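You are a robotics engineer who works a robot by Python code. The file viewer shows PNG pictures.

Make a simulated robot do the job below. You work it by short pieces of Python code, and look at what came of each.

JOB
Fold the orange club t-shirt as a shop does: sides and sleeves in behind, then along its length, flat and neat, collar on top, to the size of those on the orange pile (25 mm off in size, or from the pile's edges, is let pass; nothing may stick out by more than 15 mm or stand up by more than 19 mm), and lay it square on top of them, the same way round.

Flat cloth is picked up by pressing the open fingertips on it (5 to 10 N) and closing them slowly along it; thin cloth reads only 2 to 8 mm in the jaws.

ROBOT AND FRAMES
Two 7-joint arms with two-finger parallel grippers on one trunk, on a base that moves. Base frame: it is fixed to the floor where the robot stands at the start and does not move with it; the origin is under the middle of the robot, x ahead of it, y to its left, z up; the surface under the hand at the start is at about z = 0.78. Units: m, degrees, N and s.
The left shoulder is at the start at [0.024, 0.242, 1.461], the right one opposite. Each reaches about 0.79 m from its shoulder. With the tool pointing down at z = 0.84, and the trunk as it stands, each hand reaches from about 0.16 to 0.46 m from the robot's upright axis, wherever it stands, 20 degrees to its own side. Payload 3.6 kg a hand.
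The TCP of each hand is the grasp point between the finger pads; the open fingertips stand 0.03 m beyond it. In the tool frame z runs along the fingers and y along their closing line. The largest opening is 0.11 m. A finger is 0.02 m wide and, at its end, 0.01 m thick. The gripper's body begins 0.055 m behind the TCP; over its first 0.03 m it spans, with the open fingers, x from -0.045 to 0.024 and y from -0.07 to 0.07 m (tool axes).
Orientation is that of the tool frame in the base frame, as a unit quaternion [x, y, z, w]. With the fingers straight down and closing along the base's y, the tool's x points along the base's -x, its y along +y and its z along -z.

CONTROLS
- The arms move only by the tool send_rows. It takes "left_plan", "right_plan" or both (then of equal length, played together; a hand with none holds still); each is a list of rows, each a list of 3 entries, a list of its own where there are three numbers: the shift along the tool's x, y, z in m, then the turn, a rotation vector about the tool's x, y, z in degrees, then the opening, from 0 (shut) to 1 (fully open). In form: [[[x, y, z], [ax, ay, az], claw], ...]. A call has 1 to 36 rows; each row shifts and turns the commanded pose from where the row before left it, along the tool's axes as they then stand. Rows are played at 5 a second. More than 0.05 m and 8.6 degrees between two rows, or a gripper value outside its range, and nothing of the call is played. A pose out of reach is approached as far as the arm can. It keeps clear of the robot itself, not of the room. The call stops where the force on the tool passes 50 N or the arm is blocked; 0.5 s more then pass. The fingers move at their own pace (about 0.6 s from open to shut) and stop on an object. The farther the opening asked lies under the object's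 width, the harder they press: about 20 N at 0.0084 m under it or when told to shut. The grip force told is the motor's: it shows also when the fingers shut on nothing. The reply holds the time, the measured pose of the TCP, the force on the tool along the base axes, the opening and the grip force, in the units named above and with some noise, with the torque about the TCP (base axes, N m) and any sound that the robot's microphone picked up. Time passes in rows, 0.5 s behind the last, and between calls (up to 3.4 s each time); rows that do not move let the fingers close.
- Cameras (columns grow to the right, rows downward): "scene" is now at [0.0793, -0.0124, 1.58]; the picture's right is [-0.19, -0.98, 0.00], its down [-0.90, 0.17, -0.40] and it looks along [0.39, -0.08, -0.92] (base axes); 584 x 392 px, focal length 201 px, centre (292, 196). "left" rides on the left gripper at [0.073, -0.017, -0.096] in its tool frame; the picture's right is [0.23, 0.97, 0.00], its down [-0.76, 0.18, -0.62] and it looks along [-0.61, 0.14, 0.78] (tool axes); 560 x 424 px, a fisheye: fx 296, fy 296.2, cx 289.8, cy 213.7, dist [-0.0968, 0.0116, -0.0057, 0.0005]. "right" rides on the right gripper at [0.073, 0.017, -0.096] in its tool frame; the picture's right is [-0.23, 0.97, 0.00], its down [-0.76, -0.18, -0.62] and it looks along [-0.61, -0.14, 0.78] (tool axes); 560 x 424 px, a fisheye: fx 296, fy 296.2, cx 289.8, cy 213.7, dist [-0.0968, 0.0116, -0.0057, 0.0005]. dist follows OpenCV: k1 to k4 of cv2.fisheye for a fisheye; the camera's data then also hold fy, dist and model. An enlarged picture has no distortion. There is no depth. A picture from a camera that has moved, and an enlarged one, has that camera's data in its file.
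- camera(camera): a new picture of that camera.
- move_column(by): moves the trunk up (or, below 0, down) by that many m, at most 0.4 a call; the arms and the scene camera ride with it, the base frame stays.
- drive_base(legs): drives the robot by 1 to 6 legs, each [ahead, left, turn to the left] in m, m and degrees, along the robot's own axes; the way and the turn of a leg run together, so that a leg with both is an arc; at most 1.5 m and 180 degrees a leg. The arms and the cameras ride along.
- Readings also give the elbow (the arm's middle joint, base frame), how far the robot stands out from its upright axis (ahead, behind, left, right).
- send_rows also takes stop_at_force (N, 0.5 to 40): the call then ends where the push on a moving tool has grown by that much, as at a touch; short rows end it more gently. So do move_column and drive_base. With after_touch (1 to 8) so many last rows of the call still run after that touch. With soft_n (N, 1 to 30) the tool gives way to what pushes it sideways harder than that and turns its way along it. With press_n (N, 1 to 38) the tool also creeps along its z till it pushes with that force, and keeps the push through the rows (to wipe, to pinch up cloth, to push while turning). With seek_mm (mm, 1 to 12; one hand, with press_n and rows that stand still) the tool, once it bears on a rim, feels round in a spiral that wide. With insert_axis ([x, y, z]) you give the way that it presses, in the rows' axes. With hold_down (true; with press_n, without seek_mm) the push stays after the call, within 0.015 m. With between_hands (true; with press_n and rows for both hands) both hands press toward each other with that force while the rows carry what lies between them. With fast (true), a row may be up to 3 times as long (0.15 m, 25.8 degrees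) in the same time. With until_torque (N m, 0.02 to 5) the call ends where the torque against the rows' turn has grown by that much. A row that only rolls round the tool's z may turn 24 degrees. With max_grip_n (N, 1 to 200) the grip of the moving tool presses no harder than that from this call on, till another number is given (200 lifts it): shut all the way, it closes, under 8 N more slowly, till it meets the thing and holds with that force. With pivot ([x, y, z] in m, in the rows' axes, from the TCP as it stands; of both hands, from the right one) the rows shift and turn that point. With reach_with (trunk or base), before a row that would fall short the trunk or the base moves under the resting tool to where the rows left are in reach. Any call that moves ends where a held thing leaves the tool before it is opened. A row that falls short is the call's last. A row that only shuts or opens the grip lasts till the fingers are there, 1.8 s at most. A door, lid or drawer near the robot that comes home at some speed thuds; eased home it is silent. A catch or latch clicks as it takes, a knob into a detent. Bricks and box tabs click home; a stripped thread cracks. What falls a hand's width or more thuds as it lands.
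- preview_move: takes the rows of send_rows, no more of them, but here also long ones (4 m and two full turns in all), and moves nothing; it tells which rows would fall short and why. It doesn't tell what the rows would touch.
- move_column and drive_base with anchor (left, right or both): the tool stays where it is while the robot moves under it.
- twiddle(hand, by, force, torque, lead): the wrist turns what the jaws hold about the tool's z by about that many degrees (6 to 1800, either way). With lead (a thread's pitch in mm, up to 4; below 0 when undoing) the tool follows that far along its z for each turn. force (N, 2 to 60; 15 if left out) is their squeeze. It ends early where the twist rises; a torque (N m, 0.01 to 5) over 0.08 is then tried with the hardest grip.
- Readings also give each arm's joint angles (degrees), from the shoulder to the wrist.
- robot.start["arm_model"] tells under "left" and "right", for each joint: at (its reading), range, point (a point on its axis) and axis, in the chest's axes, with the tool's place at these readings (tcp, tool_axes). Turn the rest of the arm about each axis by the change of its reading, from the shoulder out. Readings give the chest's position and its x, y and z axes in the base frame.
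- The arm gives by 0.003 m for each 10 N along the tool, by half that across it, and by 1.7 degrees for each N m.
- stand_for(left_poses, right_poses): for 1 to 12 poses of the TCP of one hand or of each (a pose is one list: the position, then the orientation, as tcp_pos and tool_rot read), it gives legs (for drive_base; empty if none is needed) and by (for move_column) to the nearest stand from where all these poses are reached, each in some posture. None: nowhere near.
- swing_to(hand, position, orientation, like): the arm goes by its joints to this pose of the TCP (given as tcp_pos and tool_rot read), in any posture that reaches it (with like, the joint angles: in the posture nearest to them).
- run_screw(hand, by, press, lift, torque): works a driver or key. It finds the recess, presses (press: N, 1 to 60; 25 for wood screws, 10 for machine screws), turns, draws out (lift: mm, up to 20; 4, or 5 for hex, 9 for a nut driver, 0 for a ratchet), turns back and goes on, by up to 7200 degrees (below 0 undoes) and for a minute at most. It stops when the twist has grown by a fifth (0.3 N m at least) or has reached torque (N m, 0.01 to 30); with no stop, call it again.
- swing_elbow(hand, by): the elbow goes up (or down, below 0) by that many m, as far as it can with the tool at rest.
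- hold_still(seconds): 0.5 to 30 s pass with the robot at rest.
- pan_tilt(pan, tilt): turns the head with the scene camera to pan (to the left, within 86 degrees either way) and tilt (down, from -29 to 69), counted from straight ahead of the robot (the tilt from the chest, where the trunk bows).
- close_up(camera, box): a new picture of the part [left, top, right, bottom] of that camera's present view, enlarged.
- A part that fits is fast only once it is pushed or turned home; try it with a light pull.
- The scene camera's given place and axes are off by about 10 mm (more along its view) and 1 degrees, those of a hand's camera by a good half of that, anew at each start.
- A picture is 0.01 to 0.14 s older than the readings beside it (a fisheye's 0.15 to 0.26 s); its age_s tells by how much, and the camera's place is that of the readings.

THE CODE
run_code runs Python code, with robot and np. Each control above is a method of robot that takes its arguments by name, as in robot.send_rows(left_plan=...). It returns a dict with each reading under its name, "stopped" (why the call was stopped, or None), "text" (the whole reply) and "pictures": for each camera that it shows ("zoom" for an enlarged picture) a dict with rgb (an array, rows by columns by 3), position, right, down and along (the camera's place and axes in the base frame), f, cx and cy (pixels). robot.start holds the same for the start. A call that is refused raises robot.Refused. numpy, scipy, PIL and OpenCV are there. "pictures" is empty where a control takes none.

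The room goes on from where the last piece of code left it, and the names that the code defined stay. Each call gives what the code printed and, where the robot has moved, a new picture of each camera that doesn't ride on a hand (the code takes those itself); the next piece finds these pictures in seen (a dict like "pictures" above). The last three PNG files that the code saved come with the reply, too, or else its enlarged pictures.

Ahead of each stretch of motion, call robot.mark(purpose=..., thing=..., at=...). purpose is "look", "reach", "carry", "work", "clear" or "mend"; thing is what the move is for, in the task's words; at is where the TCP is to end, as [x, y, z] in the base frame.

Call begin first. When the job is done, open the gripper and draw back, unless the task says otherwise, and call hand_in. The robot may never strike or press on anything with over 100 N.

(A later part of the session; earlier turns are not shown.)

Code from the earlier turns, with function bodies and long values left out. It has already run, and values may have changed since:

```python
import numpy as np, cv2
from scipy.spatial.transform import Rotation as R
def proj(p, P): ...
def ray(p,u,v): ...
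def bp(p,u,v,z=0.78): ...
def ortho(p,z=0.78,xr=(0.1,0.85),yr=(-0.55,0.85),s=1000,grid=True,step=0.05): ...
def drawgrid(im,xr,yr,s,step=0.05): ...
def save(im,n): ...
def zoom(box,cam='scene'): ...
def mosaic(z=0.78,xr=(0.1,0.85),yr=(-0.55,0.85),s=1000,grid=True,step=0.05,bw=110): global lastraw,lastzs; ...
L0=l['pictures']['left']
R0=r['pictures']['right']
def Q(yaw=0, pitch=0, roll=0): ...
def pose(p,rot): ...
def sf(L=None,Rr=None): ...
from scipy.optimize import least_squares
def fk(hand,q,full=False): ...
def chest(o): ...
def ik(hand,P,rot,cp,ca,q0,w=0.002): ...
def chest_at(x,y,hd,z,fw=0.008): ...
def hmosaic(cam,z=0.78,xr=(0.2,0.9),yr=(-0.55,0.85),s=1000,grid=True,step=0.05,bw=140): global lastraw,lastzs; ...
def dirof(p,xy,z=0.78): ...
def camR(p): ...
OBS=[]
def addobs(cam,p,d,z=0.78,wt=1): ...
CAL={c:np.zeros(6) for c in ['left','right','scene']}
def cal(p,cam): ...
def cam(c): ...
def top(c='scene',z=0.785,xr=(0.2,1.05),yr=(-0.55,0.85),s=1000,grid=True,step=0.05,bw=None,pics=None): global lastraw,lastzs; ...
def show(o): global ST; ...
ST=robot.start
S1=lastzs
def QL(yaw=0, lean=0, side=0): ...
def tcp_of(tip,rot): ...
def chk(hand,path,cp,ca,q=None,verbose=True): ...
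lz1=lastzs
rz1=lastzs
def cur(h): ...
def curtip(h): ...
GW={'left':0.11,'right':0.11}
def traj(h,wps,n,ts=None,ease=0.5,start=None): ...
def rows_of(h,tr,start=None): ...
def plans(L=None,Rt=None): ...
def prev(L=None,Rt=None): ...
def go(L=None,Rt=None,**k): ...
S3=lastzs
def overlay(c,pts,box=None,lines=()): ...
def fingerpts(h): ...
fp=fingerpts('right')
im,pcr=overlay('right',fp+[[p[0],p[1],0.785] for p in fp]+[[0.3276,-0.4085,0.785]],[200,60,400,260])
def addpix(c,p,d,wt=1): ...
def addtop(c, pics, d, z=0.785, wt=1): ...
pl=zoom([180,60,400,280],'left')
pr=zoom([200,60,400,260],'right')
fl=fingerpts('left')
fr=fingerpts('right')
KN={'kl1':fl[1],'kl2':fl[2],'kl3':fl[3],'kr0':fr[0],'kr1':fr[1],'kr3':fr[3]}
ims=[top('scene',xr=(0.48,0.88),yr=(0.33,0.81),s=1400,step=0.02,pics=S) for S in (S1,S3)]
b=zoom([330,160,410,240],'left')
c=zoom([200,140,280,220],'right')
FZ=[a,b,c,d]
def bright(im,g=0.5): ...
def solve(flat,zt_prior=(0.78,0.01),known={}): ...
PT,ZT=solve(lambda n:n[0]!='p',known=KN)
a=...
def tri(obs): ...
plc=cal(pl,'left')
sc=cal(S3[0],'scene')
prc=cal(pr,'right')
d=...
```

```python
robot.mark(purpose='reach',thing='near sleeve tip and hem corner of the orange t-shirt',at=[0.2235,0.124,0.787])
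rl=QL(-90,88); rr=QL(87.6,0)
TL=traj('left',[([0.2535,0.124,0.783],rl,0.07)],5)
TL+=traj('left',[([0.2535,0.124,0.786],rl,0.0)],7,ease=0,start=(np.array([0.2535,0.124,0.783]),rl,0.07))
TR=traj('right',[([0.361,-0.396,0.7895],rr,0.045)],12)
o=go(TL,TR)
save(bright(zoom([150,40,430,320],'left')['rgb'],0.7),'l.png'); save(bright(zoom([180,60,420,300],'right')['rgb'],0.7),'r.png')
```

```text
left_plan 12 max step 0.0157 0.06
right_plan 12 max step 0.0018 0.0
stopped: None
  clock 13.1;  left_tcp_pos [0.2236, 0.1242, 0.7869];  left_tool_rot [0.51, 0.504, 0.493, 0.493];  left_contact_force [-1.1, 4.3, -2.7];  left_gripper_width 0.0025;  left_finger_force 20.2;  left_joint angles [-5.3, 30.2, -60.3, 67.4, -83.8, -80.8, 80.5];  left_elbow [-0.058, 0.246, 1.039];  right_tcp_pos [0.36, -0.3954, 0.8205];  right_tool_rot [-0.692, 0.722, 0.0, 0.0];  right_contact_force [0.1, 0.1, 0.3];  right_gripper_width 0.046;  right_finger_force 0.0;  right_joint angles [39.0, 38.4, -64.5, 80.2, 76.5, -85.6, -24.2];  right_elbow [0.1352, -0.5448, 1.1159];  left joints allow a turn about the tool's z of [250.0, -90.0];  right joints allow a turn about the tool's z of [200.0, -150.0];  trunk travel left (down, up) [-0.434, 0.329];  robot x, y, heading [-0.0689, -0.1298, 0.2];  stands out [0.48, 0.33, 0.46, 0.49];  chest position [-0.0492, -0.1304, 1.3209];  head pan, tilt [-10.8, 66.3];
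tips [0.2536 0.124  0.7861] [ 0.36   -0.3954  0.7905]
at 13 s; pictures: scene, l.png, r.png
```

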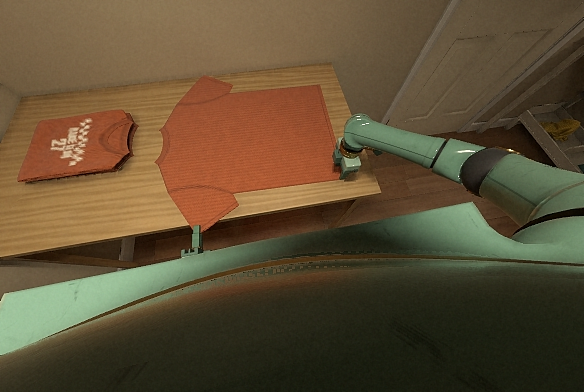

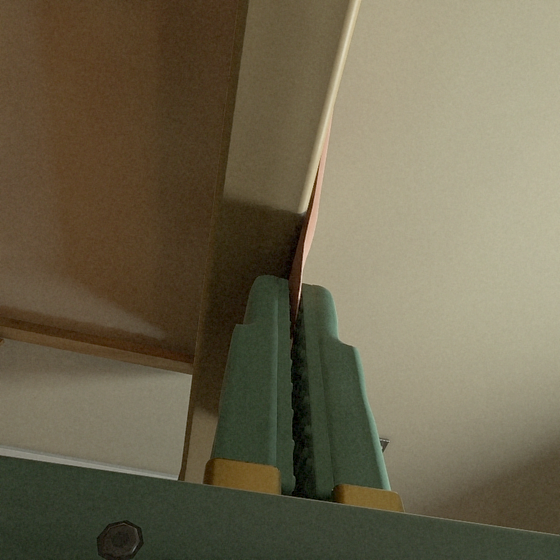

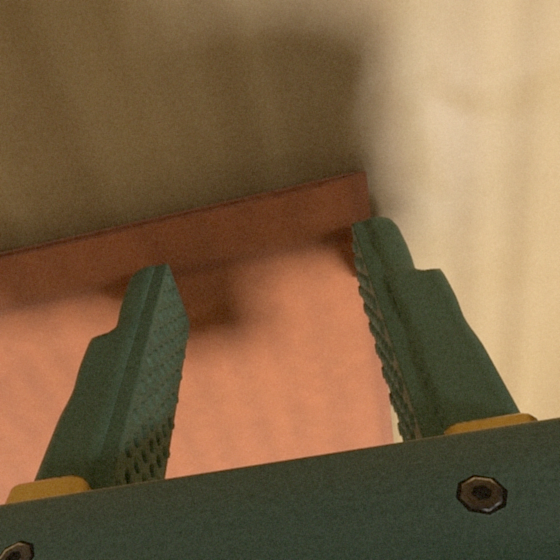

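```python
def pinch_rows(h,w0,shift_dir,n_still=5,n_close=9,n_end=3,frac=0.5):
    p,r_,_=cur(h); d=r_.inv().apply(np.array(shift_dir,float)); d[2]=0
    rows=[[[0,0,0],[0,0,0],w0/0.11] for _ in range(n_still)]
    for i in range(n_close):
        rows.append([[float(x) for x in d*frac*w0/n_close],[0,0,0],float(w0*(1-(i+1)/n_close)/0.11)])
    rows+=[[[0,0,0],[0,0,0],0.0] for _ in range(n_end)]
    return rows
robot.mark(purpose='reach',thing='near hem corner of the orange t-shirt',at=[0.382,-0.396,0.814])
o=robot.send_rows(right_plan=pinch_rows('right',0.045,[1,-0.042,0],n_end=2),press_n=7); GW['right']=0; show(o); print(curtip('right'))
save(bright(zoom([160,50,420,310],'right')['rgb'],0.7),'r.png')
save(top(xr=(0.2,0.6),yr=(-0.55,0.3),s=1600),'m.png')
```

```text
stopped: None
  clock 16.5;  left_tcp_pos [0.2232, 0.1244, 0.7869];  left_tool_rot [0.51, 0.504, 0.493, 0.493];  left_contact_force [-1.1, 4.2, -3.2];  left_mean force [-1.05, 4.22, -3.21];  left_gripper_width 0.0025;  left_finger_force 19.7;  left_joint angles [-5.3, 30.2, -60.3, 67.4, -83.8, -80.8, 80.5];  left_elbow [-0.0582, 0.2473, 1.0391];  right_tcp_pos [0.3828, -0.3965, 0.815];  right_tool_rot [-0.691, 0.722, 0.0, 0.002];  right_contact_force [-2.0, 0.2, 6.4];  right_mean force [-1.89, -0.02, 6.65];  right_gripper_width 0.0065;  right_finger_force 4.2;  right_joint angles [41.1, 34.8, -63.8, 72.4, 77.0, -84.3, -28.9];  right_elbow [0.1491, -0.528, 1.1141];  right joints allow a turn about the tool's z of [240.0, -140.0];  trunk travel left (down, up) [-0.434, 0.329];  robot x, y, heading [-0.0689, -0.1298, 0.2];  stands out [0.51, 0.33, 0.46, 0.48];  chest position [-0.0499, -0.13, 1.3209];  head pan, tilt [-10.8, 66.3];
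[ 0.38288675 -0.39641698  0.78500024]
at 17 s; pictures: scene, r.png, m.png
```

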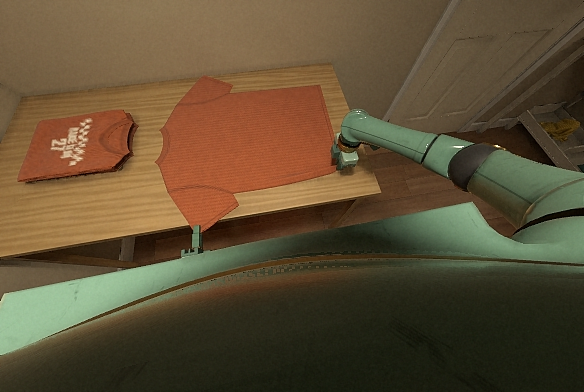

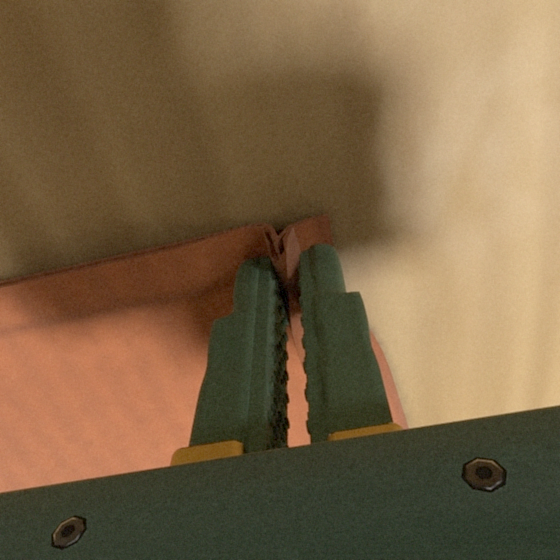

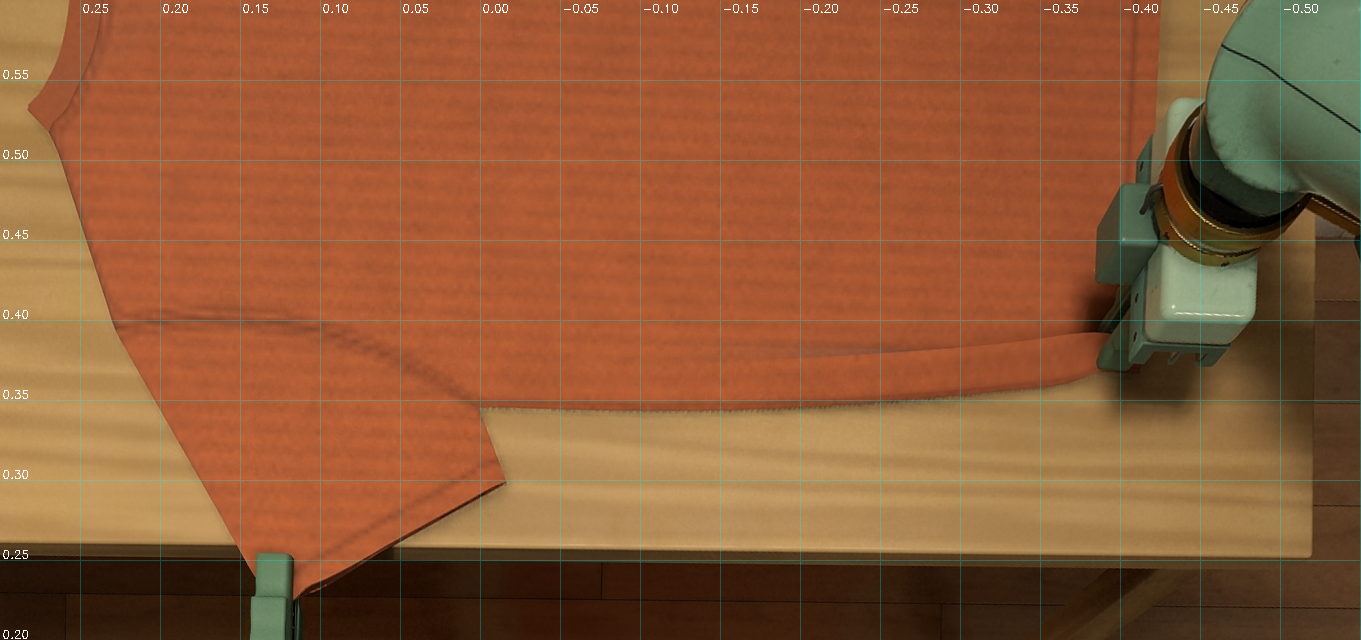

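```python
GW['left']=0;GW['right']=0
n=14
TL=traj('left',[([0.245,0.1235,0.789],QL(-90,85),0),([0.16,0.118,0.797],QL(-90,60),0),([0.061,0.112,0.80],QL(-90,36),0)],n,ts=[0.12,0.55,1])
TR=traj('right',[([0.376,-0.3967,0.793],QL(87.8,0),0),([0.299,-0.3998,0.795],QL(88.6,0),0),([0.211,-0.403,0.795],QL(89.5,0),0)],n,ts=[0.12,0.55,1])
o=prev(TL,TR)
if 'every row' in o['text']:
    robot.mark(purpose='work',thing='orange t-shirt, drawn nearer by its near edge',at=[0.043,0.112,0.824])
    o=go(TL,TR)
    save(top(xr=(0.05,0.9),yr=(-0.55,0.45),s=1300),'m.png')
    save(bright(zoom([160,50,420,310],'right')['rgb'],0.7),'r.png'); save(cam('left')['rgb'],'l.png')
```

```text
left_plan 14 max step 0.0236 6.16
right_plan 14 max step 0.0223 0.2
every row is in reach
left_plan 14 max step 0.0236 6.16
right_plan 14 max step 0.0223 0.2
stopped: None
  clock 19.7;  left_tcp_pos [0.0442, 0.1111, 0.825];  left_tool_rot [0.671, 0.675, 0.215, 0.219];  left_contact_force [-0.1, 1.5, -2.4];  left_gripper_width 0.0025;  left_finger_force 19.9;  left_joint angles [-26.8, 54.1, -61.5, 122.0, -27.7, -71.0, 26.5];  left_elbow [-0.1201, 0.3488, 1.1368];  right_tcp_pos [0.2113, -0.4033, 0.823];  right_tool_rot [-0.704, 0.71, 0.001, 0.0];  right_contact_force [0.3, -0.1, -0.1];  right_gripper_width 0.0058;  right_finger_force 2.2;  right_joint angles [23.8, 55.1, -67.9, 110.4, 64.8, -81.9, -9.1];  right_elbow [0.0529, -0.612, 1.1362];  left joints allow a turn about the tool's z of [250.0, -290.0];  right joints allow a turn about the tool's z of [230.0, -170.0];  trunk travel left (down, up) [-0.434, 0.329];  robot x, y, heading [-0.0689, -0.1298, 0.2];  stands out [0.33, 0.33, 0.55, 0.56];  chest position [-0.0493, -0.1303, 1.3209];  head pan, tilt [-10.8, 66.3];
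tips [0.0617 0.111  0.8007] [ 0.2113 -0.4033  0.793 ]
at 20 s; pictures: scene, m.png, r.png, l.png
```

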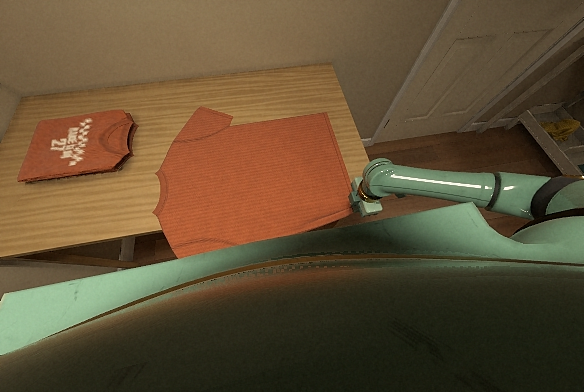

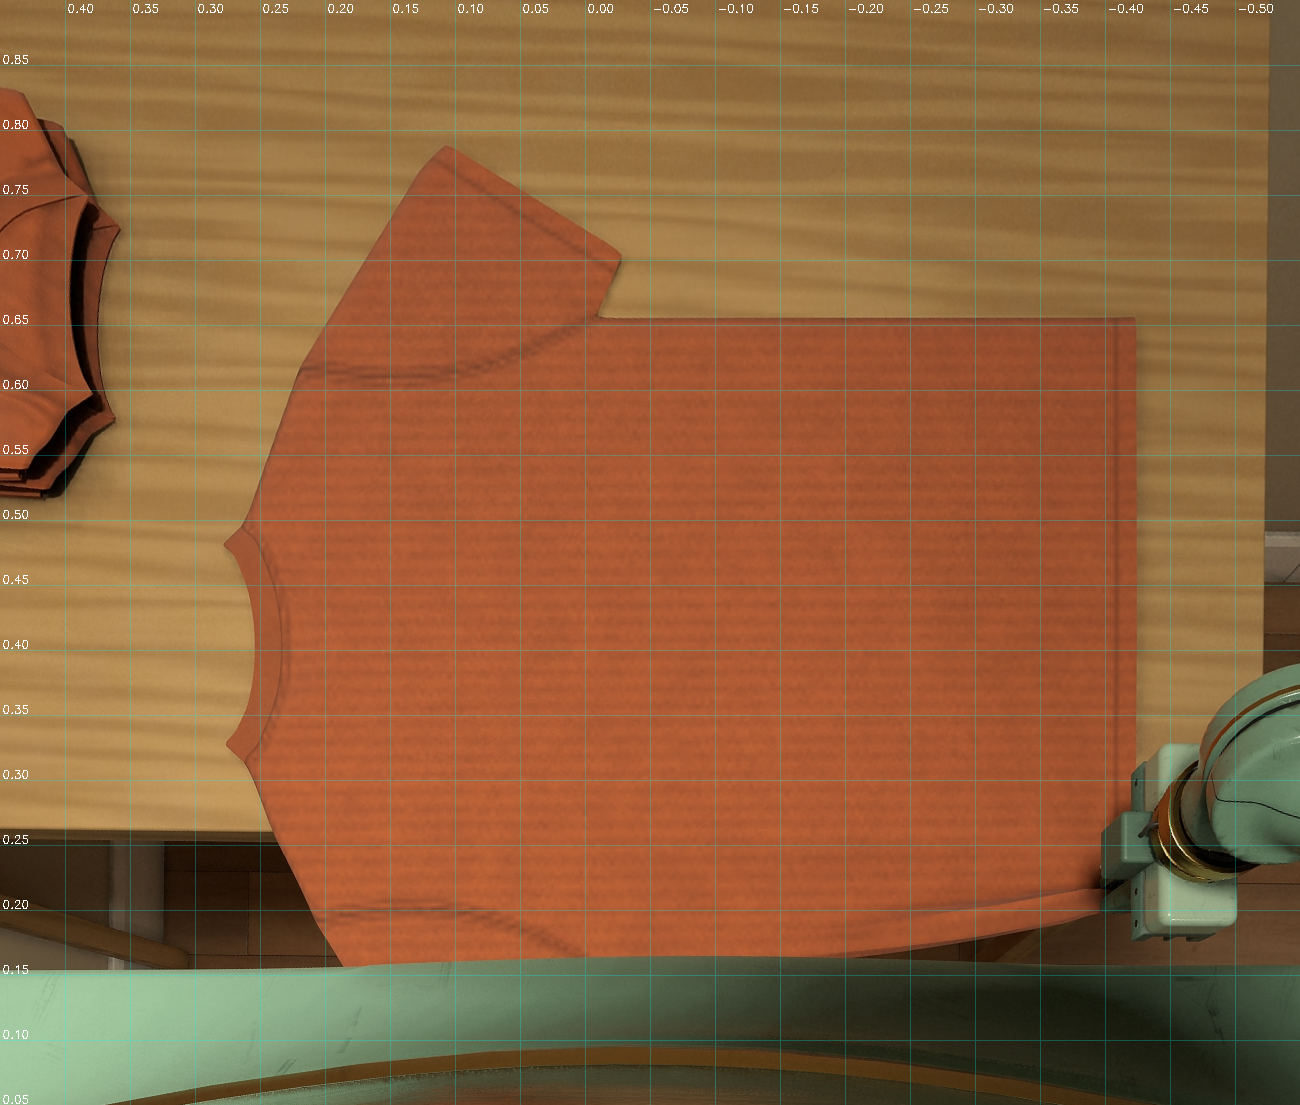

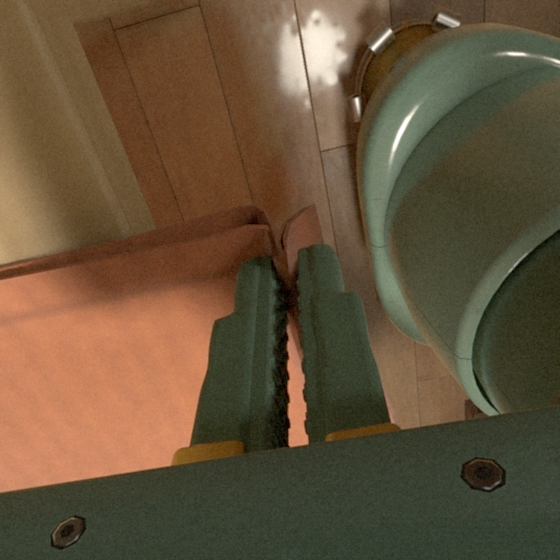

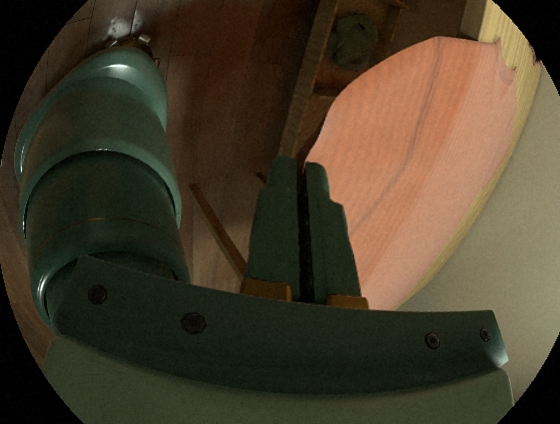

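```python
n=20
ts=[0.27,0.52,0.76,1]
TL=traj('left',[([0.135,0.111,0.895],QL(-90,24),0),([0.269,0.111,0.972],QL(-90,8),0),([0.398,0.111,0.915],QL(-90,5),0),([0.463,0.111,0.801],QL(-90,5),0)],n,ts=ts)
TR=traj('right',[([0.232,-0.403,0.823],QL(89.5,-5),0),([0.269,-0.403,0.836],QL(89.5,-13),0),([0.300,-0.403,0.820],QL(89.5,-21),0),([0.312,-0.403,0.800],QL(89.5,-28),0)],n,ts=ts)
o=prev(TL,TR)
if 'every row' in o['text']:
    robot.mark(purpose='work',thing='near side and sleeve of the orange t-shirt, folded in',at=[0.46,0.111,0.831])
    o=go(TL,TR)
    save(top(xr=(0.15,0.85),yr=(-0.55,0.45),s=1300),'m.png')
    save(bright(zoom([130,30,450,350],'right')['rgb'],0.7),'r.png'); save(cam('left')['rgb'],'l.png')
```

```text
left_plan 20 max step 0.0519 4.77
right_plan 20 max step 0.0134 2.46
left hand would fall short: row 7, 8, 9, 10 (row 7: joint 4 at its end (1 is at the shoulder); short by 0.02 m and 2.0 degrees; another posture of the arm reaches the last pose; with reach_with the robot looks for a place from which the rows are in reach)
at 20 s; pictures: scene
```

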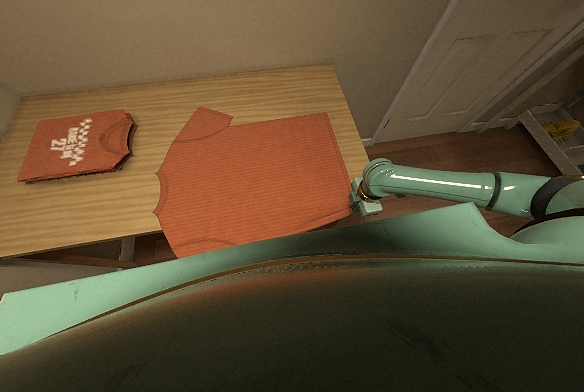

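```python
n=21
ts=[0.27,0.52,0.76,1]
TL=traj('left',[([0.155,0.111,0.875],QL(-90,10),0),([0.272,0.111,0.962],QL(-90,0),0),([0.398,0.111,0.915],QL(-90,2),0),([0.463,0.111,0.801],QL(-90,5),0)],n,ts=ts,ease=0.4)
TR=traj('right',[([0.234,-0.403,0.820],QL(89.5,-5),0),([0.269,-0.403,0.835],QL(89.5,-13),0),([0.300,-0.403,0.820],QL(89.5,-21),0),([0.312,-0.403,0.800],QL(89.5,-28),0)],n,ts=ts,ease=0.4)
o=prev(TL,TR)
if 'every row' in o['text']:
    robot.mark(purpose='work',thing='near side and sleeve of the orange t-shirt, folded in',at=[0.46,0.111,0.831])
    o=go(TL,TR)
    save(top(xr=(0.15,0.85),yr=(-0.55,0.45),s=1300),'m.png')
    save(bright(zoom([130,30,450,350],'right')['rgb'],0.7),'r.png'); save(cam('left')['rgb'],'l.png')
```

```text
left_plan 21 max step 0.0424 4.75
right_plan 21 max step 0.0115 2.19
every row is in reach
left_plan 21 max step 0.0424 4.75
right_plan 21 max step 0.0115 2.19
stopped: None
  clock 24.8;  left_tcp_pos [0.4607, 0.1106, 0.8305];  left_tool_rot [0.706, 0.707, 0.03, 0.029];  left_contact_force [0.0, -0.3, -0.2];  left_gripper_width 0.0025;  left_finger_force 20.2;  left_joint angles [42.6, 18.4, -44.2, 53.9, 63.0, -88.1, -42.9];  left_elbow [0.178, 0.1911, 1.1];  right_tcp_pos [0.3259, -0.4025, 0.8257];  right_tool_rot [-0.684, 0.688, 0.17, -0.174];  right_contact_force [-0.2, 0.1, 0.3];  right_gripper_width 0.0058;  right_finger_force 2.1;  right_joint angles [46.8, 29.7, -68.4, 58.7, 106.7, -112.3, -27.1];  right_elbow [0.176, -0.5021, 1.1221];  left joints allow a turn about the tool's z of [130.0, -260.0];  right joints allow a turn about the tool's z of [200.0, -140.0];  trunk travel left (down, up) [-0.434, 0.329];  robot x, y, heading [-0.0689, -0.1298, 0.2];  stands out [0.58, 0.33, 0.4, 0.45];  chest position [-0.049, -0.1304, 1.3209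];  head pan, tilt [-10.8, 66.3];
tips [0.4632 0.1106 0.8006] [ 0.3117 -0.4026  0.7992]
at 25 s; pictures: scene, m.png, r.png, l.png
```

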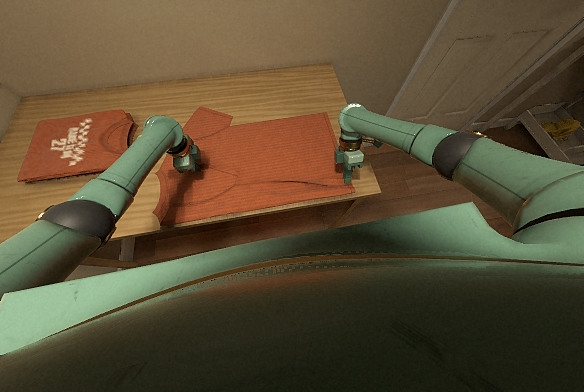

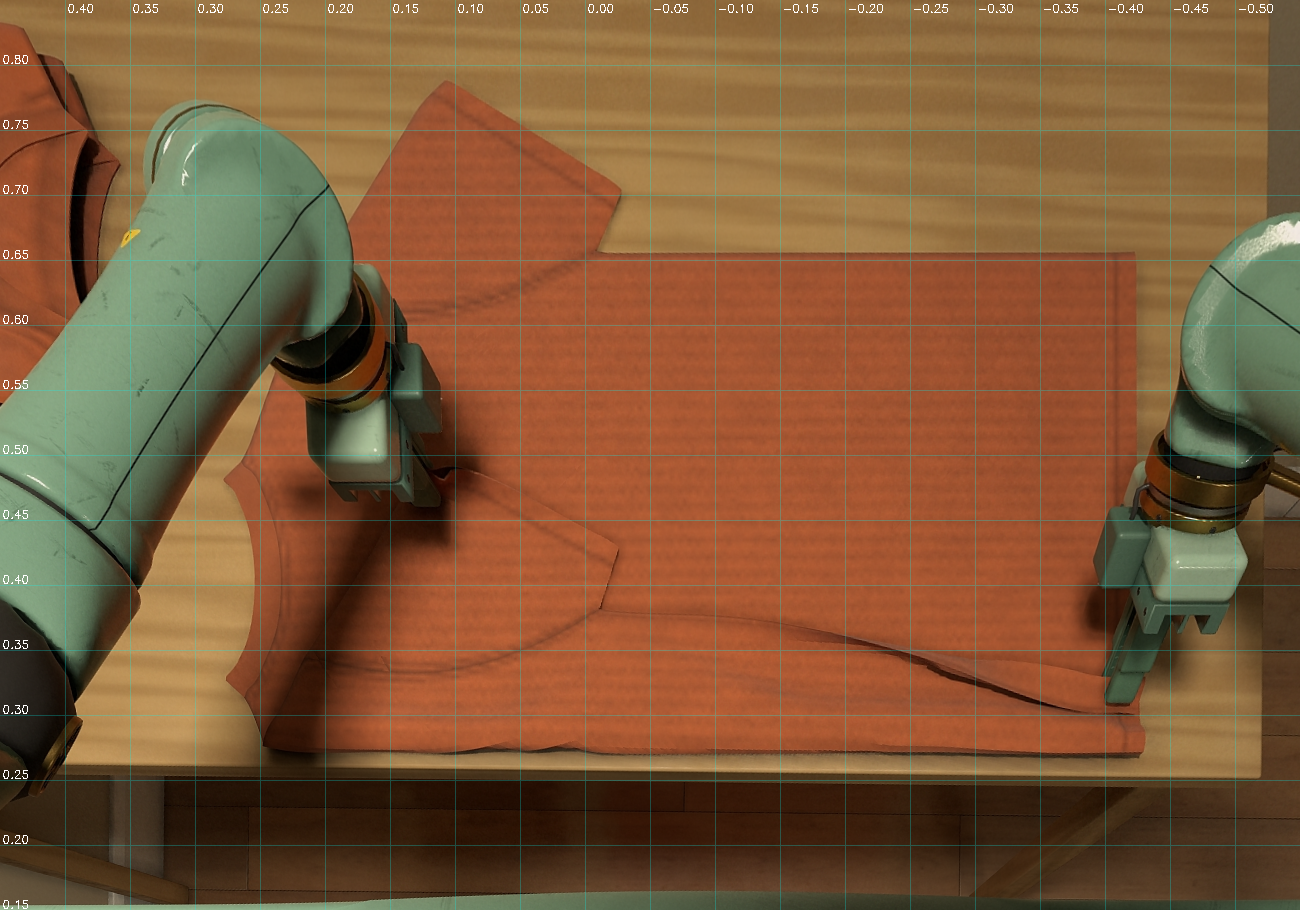

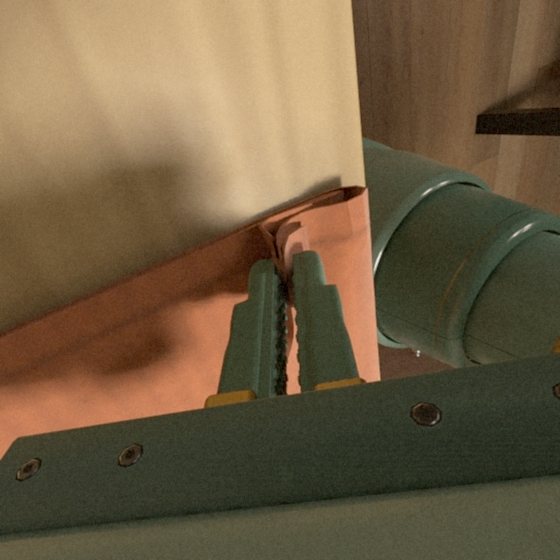

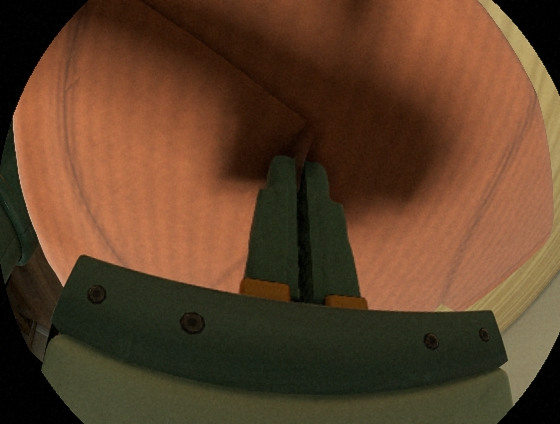

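```python
n=14
ts=[0.22,0.55,1]
TL=traj('left',[([0.468,0.111,0.802],QL(-90,5),0.03),([0.503,0.110,0.815],QL(-90,12),0.045),([0.50,0.11,0.93],QL(-86,12),0.045)],n,ts=ts,ease=0.2)
TR=traj('right',[([0.318,-0.403,0.803],QL(89.5,-26),0.025),([0.372,-0.403,0.803],QL(89.5,-14),0.035),([0.42,-0.403,0.93],QL(89.5,0),0.045)],n,ts=ts,ease=0.2)
o=prev(TL,TR)
if 'every row' in o['text']:
    robot.mark(purpose='clear',thing='near side of the orange t-shirt',at=[0.494,0.11,0.96])
    o=go(TL,TR)
    save(top(xr=(0.15,0.85),yr=(-0.55,0.45),s=1300),'m.png')
    save(cam('right')['rgb'],'r.png'); save(cam('left')['rgb'],'l.png')
```

```text
left_plan 14 max step 0.0214 1.81
right_plan 14 max step 0.0255 3.1
every row is in reach
left_plan 14 max step 0.0214 1.81
right_plan 14 max step 0.0255 3.1
stopped: None
  clock 28.1;  left_tcp_pos [0.4933, 0.1105, 0.9586];  left_tool_rot [0.678, 0.727, 0.074, 0.078];  left_contact_force [-0.1, 0.5, -0.9];  left_gripper_width 0.0454;  left_finger_force 0.0;  left_joint angles [46.4, 24.1, -39.4, 74.4, 70.3, -106.2, -25.9];  left_elbow [0.1859, 0.2231, 1.123];  right_tcp_pos [0.4199, -0.4038, 0.9604];  right_tool_rot [-0.703, 0.711, 0.001, 0.002];  right_contact_force [0.0, 0.1, 0.0];  right_gripper_width 0.0438;  right_finger_force 0.1;  right_joint angles [54.9, 41.8, -62.7, 85.8, 96.2, -105.9, -18.0];  right_elbow [0.176, -0.5601, 1.176];  left joints allow a turn about the tool's z of [150.0, -240.0];  right joints allow a turn about the tool's z of [190.0, -150.0];  trunk travel left (down, up) [-0.434, 0.329];  robot x, y, heading [-0.0689, -0.1298, 0.2];  stands out [0.61, 0.33, 0.43, 0.51];  chest position [-0.0489, -0.1303, 1.3209];  head pan, tilt [-10.8, 66.3];
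tips [0.4997 0.1106 0.9293] [ 0.4199 -0.4037  0.9304]
at 28 s; pictures: scene, m.png, r.png, l.png
```

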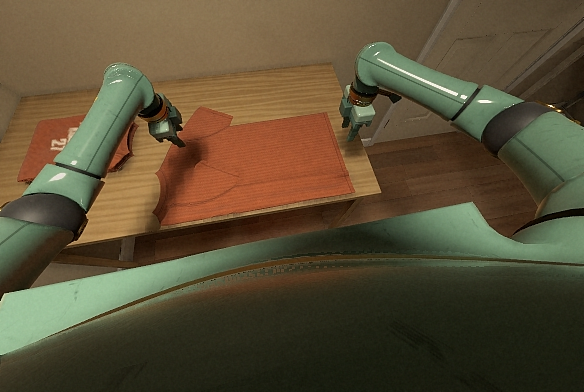

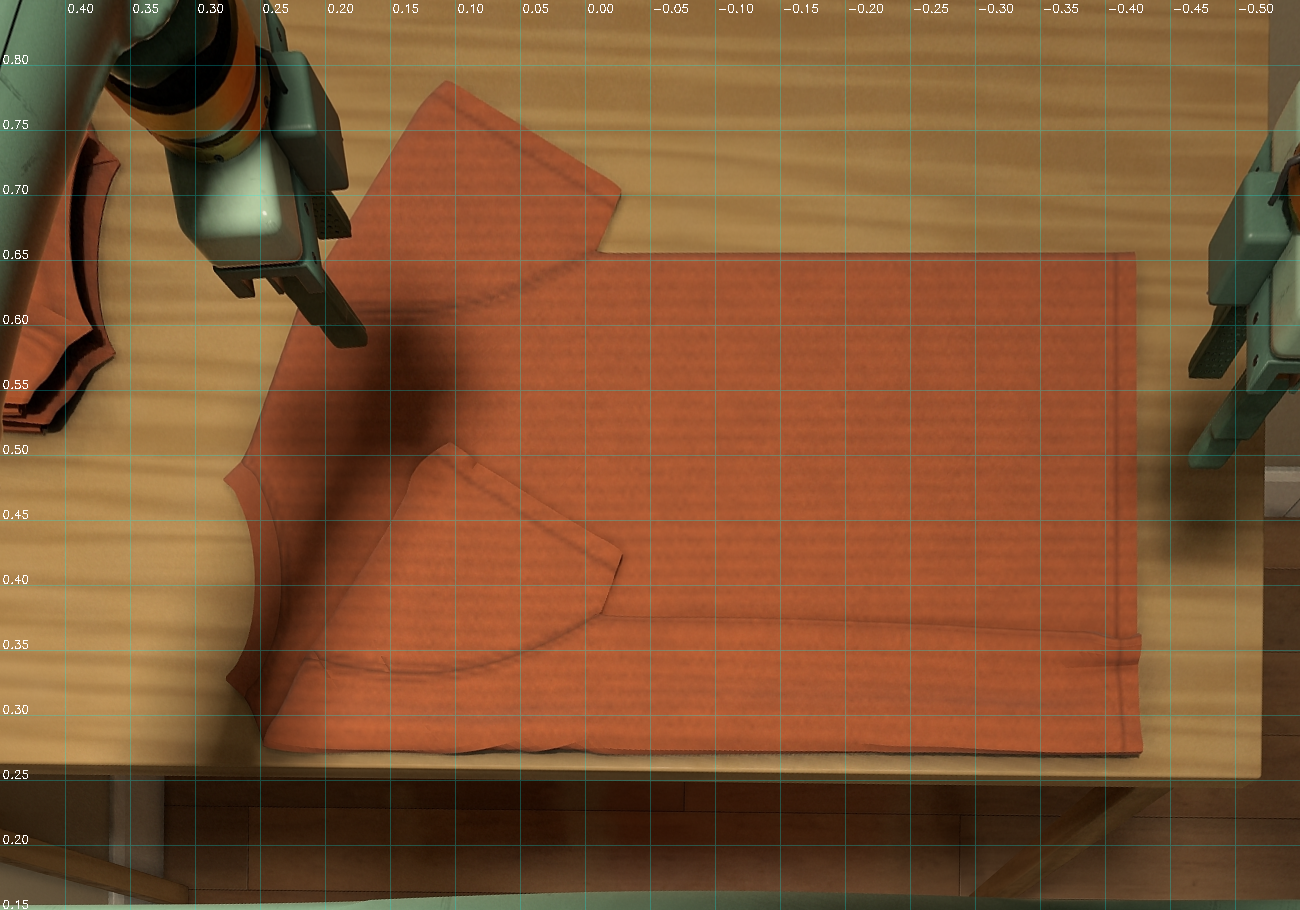

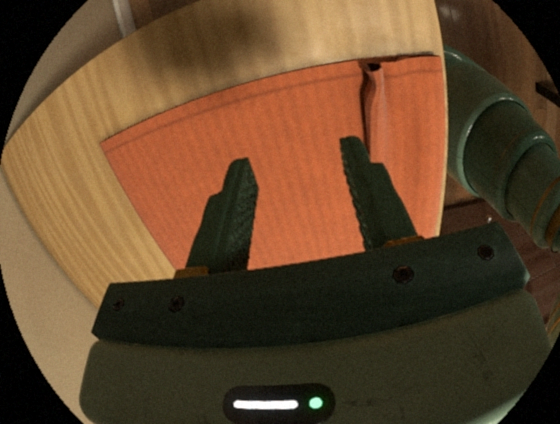

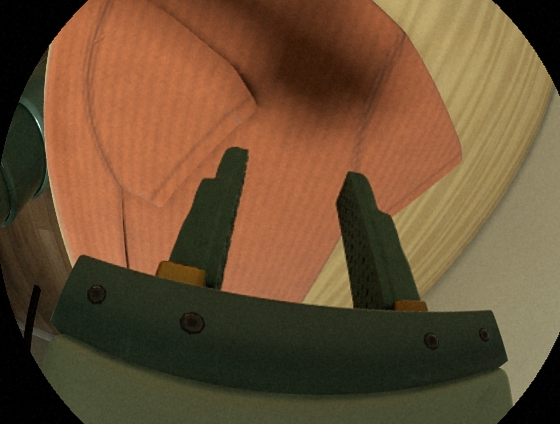

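```python
zr=zoom([340,30,460,150],'right'); save(zr['rgb'],'r.png')
zs_=zoom([310,160,370,210],'scene'); save(zs_['rgb'],'s.png')
save(top('right',xr=(0.24,0.44),yr=(-0.46,-0.22),s=4000,step=0.02),'t.png')
```

```text
at 28 s; pictures: r.png, s.png, t.png
```

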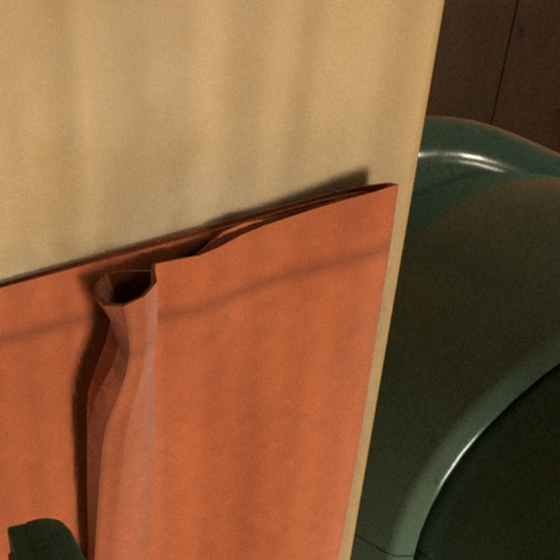

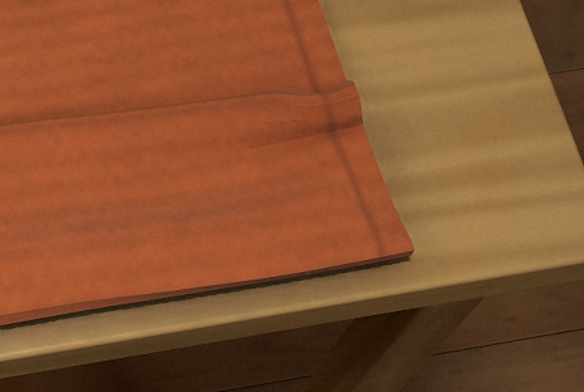

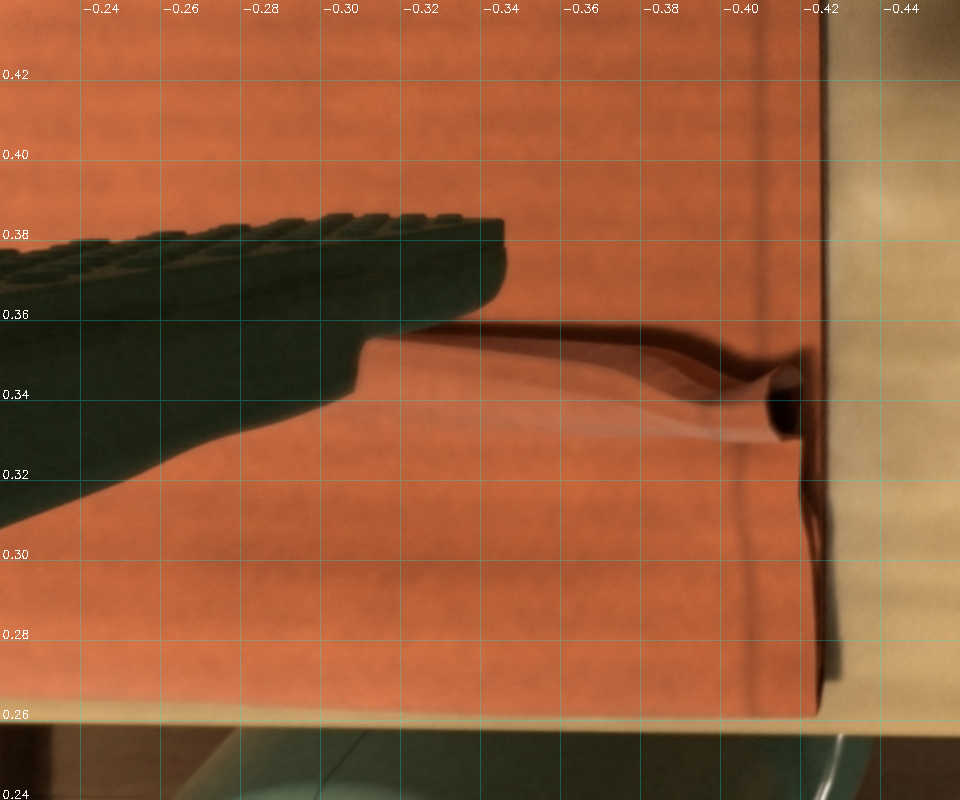

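```python
Lp=[pose(tcp_of([0.752,0.098,0.785],QL(-77)),QL(-77))]; Rp=[pose(tcp_of([0.633,-0.407,0.785],QL(90)),QL(90))]
print(sf(Lp,Rp))
Lp2=Lp+[pose(tcp_of([0.37,0.098,0.79],QL(-90)),QL(-90)),pose(tcp_of([0.54,0.098,0.95],QL(-90)),QL(-90))]
print(sf(Lp2,Rp))
for x in [0.60,0.62,0.64,0.66,0.68,0.70,0.72,0.74]:
    print(x,sf([pose([x,0.11,0.815],QL(-90))],[pose([x,-0.37,0.815],QL(90))]),sf([pose([x,0.11,1.0],QL(-90))],[pose([x,-0.37,1.0],QL(90))]))
print(ST['chest axes'])
save(cam('right')['rgb'],'r.png'); save(zoom([400,0,560,300],'right')['rgb'],'z.png')
```

```text
('legs: [[0.15, 0.0, 0.0], [0.0, 0.0, -15.0]]\nby: -0.2', 0.2)
('legs: None\nby: None', 0.2)
0.6 ('legs: [[0.075, 0.0, 0.0]]\nby: -0.3', 0.2) ('legs: [[0.15, 0.0, 0.0]]\nby: -0.1', 0.2)
0.62 ('legs: [[0.075, 0.0, 0.0]]\nby: -0.3', 0.2) ('legs: [[0.15, 0.0, 0.0]]\nby: -0.1', 0.3)
0.64 ('legs: [[0.15, 0.0, 0.0]]\nby: -0.2', 0.2) ('legs: [[0.15, 0.0, 0.0]]\nby: -0.2', 0.2)
0.66 ('legs: [[0.15, 0.0, 0.0]]\nby: -0.2', 0.2) ('legs: [[0.15, 0.0, 0.0]]\nby: -0.2', 0.2)
0.68 ('legs: [[0.15, 0.0, 0.0]]\nby: -0.2', 0.2) ('legs: [[0.15, 0.0, 0.0]]\nby: -0.2', 0.3)
0.7 ('legs: [[0.15, 0.0, 0.0]]\nby: -0.2', 0.2) ('legs: [[0.15, 0.0, 0.0]]\nby: -0.2', 0.2)
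0.72 ('legs: [[0.15, 0.0, 0.0]]\nby: -0.2', 0.2) ('legs: [[0.15, 0.0, 0.0]]\nby: -0.2', 0.2)
0.74 ('legs: None\nby: None', 0.2) ('legs: [[0.15, 0.0, 0.0]]\nby: -0.2', 0.2)
[[0.9985, 0.0032, -0.0546], [-0.0032, 1.0, 0.0001], [0.0546, 0.0001, 0.9985]]
at 28 s; pictures: scene, r.png, z.png
```

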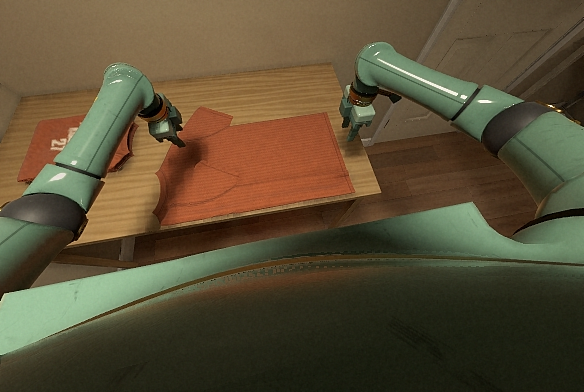

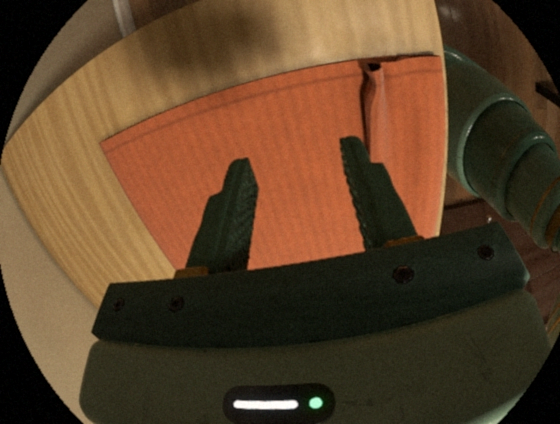

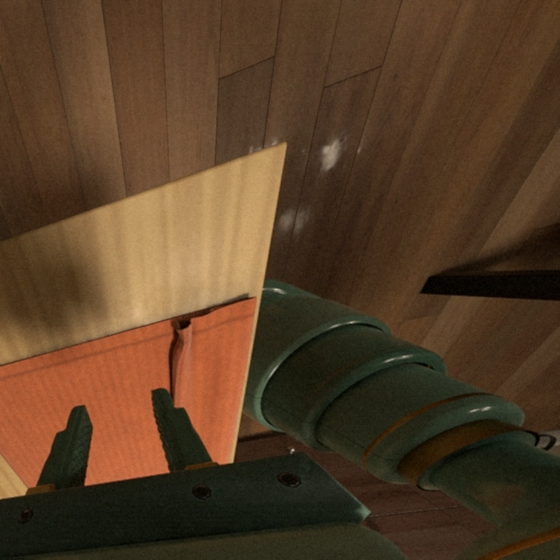

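```python
o=robot.stand_for(left_poses=Lp,right_poses=Rp); print(o)
for x in np.arange(0.5,0.8,0.02):
    print(round(x,2),sf([pose([x,0.11,0.815],QL(-90))],[pose([x,-0.37,0.815],QL(90))])[0].replace('\n',' '),'|',sf([pose([x,0.11,1.0],QL(-90))],[pose([x,-0.37,1.0],QL(90))])[0].replace('\n',' '))
for y in [-0.9,-1.0,-1.2,-1.5]:
    print(y,sf(None,[pose([0.5,y,0.815],QL(90))]))
p=cal(zoom([400,0,560,300],'right'),'right'); im=p['rgb'].copy()
bx,by_=-0.069,-0.13
for z in [0.2,0.4,0.6,0.78,0.9]:
    t=np.linspace(0,2*np.pi,60); C=np.c_[bx+0.1*np.cos(t),by_+0.1*np.sin(t),z+0*t]
    uv=proj(p,C); cv2.polylines(im,[uv.astype(np.int32)],False,(0,255,255),1); cv2.putText(im,str(z),tuple(uv[40].astype(int).tolist()),0,0.5,(255,255,0),1)
save(bright(im,0.6),'z.png')
```

```text
{'stopped': None, 'text': 'legs: [[0.15, 0.0, 0.0], [0.0, 0.0, -15.0]]\nby: -0.2', 'legs': [[0.15, 0.0, 0.0], [0.0, 0.0, -15.0]], 'by': -0.2, 'pictures': {}}
0.5 legs: [[0.075, 0.0, 0.0]] by: -0.1 | legs: [[0.075, 0.0, 0.0]] by: 0.0
0.52 legs: [] by: -0.3 | legs: [[0.075, 0.0, 0.0]] by: -0.1
0.54 legs: [] by: -0.3 | legs: [[0.075, 0.0, 0.0]] by: -0.1
0.56 legs: [[0.075, 0.0, 0.0]] by: -0.2 | legs: [[0.15, 0.0, 0.0]] by: 0.0
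0.58 legs: [] by: -0.4 | legs: [[0.15, 0.0, 0.0]] by: 0.0
0.6 legs: [[0.075, 0.0, 0.0]] by: -0.3 | legs: [[0.15, 0.0, 0.0]] by: -0.1
0.62 legs: [[0.075, 0.0, 0.0]] by: -0.3 | legs: [[0.15, 0.0, 0.0]] by: -0.1
0.64 legs: [[0.15, 0.0, 0.0]] by: -0.2 | legs: [[0.15, 0.0, 0.0]] by: -0.2
0.66 legs: [[0.15, 0.0, 0.0]] by: -0.2 | legs: [[0.15, 0.0, 0.0]] by: -0.2
0.68 legs: [[0.15, 0.0, 0.0]] by: -0.2 | legs: [[0.15, 0.0, 0.0]] by: -0.2
0.7 legs: [[0.15, 0.0, 0.0]] by: -0.2 | legs: [[0.15, 0.0, 0.0]] by: -0.2
0.72 legs: [[0.15, 0.0, 0.0]] by: -0.2 | legs: [[0.15, 0.0, 0.0]] by: -0.2
0.74 legs: None by: None | legs: [[0.15, 0.0, 0.0]] by: -0.2
0.76 legs: None by: None | legs: None by: None
0.78 legs: None by: None | legs: None by: None
0.8 legs: None by: None | legs: None by: None
-0.9 ('legs: [[0.075, -0.225, 0.0]]\nby: -0.3', 0.1)
-1.0 ('legs: [[0.075, -0.3, 0.0]]\nby: -0.3', 0.1)
-1.2 ('legs: [[0.15, -0.6, 0.0]]\nby: -0.1', 0.1)
-1.5 ('legs: [[0.3, -0.75, 0.0]]\nby: -0.1', 0.1)
at 28 s; pictures: scene, z.png
```

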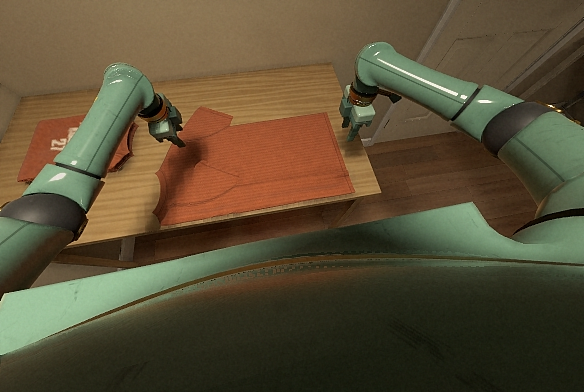

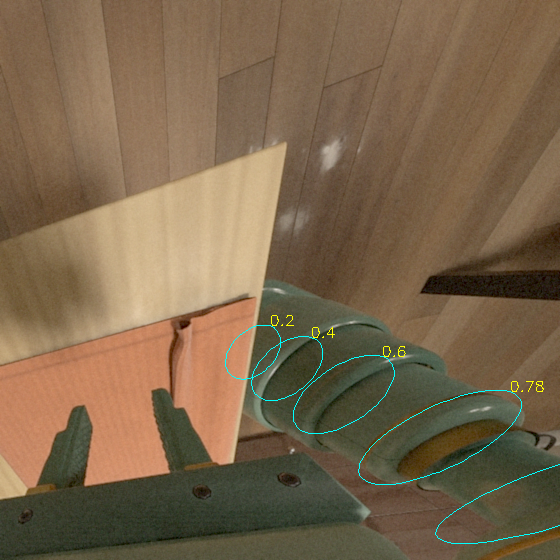

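```python
def base_now(): 
    b=ST['robot x, y, heading']; return float(b[0]),float(b[1]),float(b[2])
def pre(tip,rot,stand,dz=0.0):
    bx,by_,bh=base_now(); Rz=R.from_euler('z',bh-stand[2],degrees=True)
    d=Rz.apply([tip[0]-stand[0],tip[1]-stand[1],0]); return [bx+d[0],by_+d[1],tip[2]+dz],Rz*rot
def leg_to(x,y,hd):
    # one leg (an arc) that ends at x,y,hd
    bx,by_,bh=base_now(); d=R.from_euler('z',-bh,degrees=True).apply([x-bx,y-by_,0])[:2]; th=np.radians(hd-bh)
    if abs(th)>1e-4:
        V=np.array([[np.sin(th),-(1-np.cos(th))],[1-np.cos(th),np.sin(th)]])/th; d=np.linalg.solve(V,d)
    return [float(d[0]),float(d[1]),float(hd-bh)]
STAND2=(0.122,-0.16,-15)
tl,rl=pre([0.745,0.098,0.815],QL(-77),STAND2,0.085); tr_,rr=pre([0.628,-0.407,0.815],QL(90),STAND2,0.085); print(tl,tr_)
robot.mark(purpose='mend',thing='curled hem corner of the orange t-shirt, stroked flat',at=[0.385,-0.405,0.821])
TR=traj('right',[([0.325,-0.405,0.85],QL(90),0.008),([0.309,-0.405,0.802],QL(90),0.004),([0.316,-0.405,0.7915],QL(90),0.004),([0.335,-0.405,0.7905],QL(90),0.004),([0.392,-0.405,0.7905],QL(90),0.004)],20,ts=[0.25,0.45,0.56,0.68,1],ease=0.3)
TR=[(p,r_,0.0) for p,r_,w in TR]
TL=traj('left',[(tl,rl,0.032)],20)
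o=prev(TL,TR)
if 'every row' in o['text']:
    o=go(TL,TR,)
    save(cam('right')['rgb'],'r.png'); save(zoom([310,160,370,210],'scene')['rgb'],'s.png')
```

```text
[np.float64(0.4646604679669068), np.float64(0.282518113867115), 0.8999999999999999] [np.float64(0.4841590733272831), np.float64(-0.23549134974238334), 0.8999999999999999]
left_plan 20 max step 0.0132 2.02
right_plan 20 max step 0.0227 0.13
every row is in reach
left_plan 20 max step 0.0132 2.02
right_plan 20 max step 0.0227 0.13
stopped: None
  clock 32.6;  left_tcp_pos [0.4643, 0.2822, 0.9302];  left_tool_rot [0.514, 0.858, 0.001, -0.002];  left_contact_force [0.1, -0.4, -0.4];  left_gripper_width 0.0334;  left_finger_force 0.1;  left_joint angles [47.9, 33.4, -31.5, 54.8, 79.0, -108.2, -25.2];  left_elbow [0.176, 0.2709, 1.1469];  right_tcp_pos [0.3918, -0.405, 0.8202];  right_tool_rot [-0.706, 0.708, 0.0, -0.003];  right_contact_force [-0.3, 0.2, 0.7];  right_gripper_width 0.0;  right_finger_force 16.2;  right_joint angles [42.9, 34.9, -64.6, 70.7, 78.5, -84.7, -32.5];  right_elbow [0.155, -0.529, 1.1199];  left joints allow a turn about the tool's z of [140.0, -200.0];  right joints allow a turn about the tool's z of [210.0, -140.0];  trunk travel left (down, up) [-0.434, 0.329];  robot x, y, heading [-0.0689, -0.1298, 0.2];  stands out [0.59, 0.33, 0.5, 0.48];  chest position [-0.0489, -0.1301, 1.3209];  head pan, tilt [-10.8, 66.3];
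tips [0.4642 0.2823 0.9002] [ 0.3917 -0.4051  0.7902]
at 33 s; pictures: scene, r.png, s.png
```

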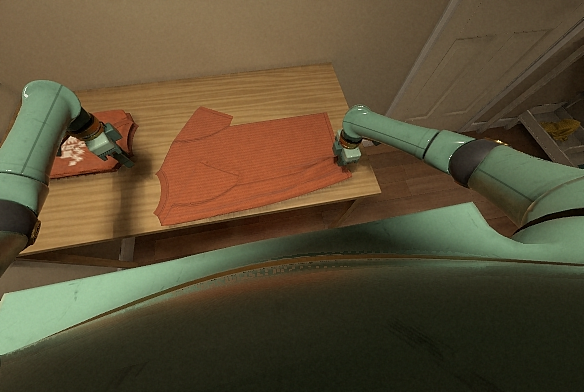

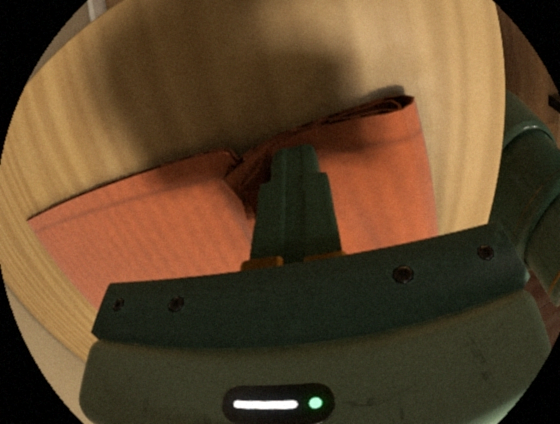

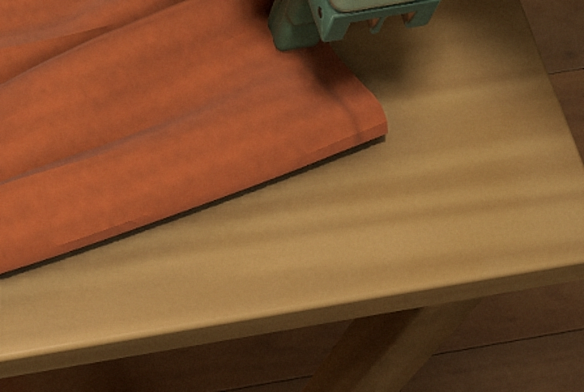

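```python
save(top(xr=(0.15,0.85),yr=(-0.55,0.45),s=1300),'m.png')
save(bright(zoom([130,30,450,350],'right')['rgb'],0.7),'r.png')
```

```text
at 33 s; pictures: m.png, r.png
```

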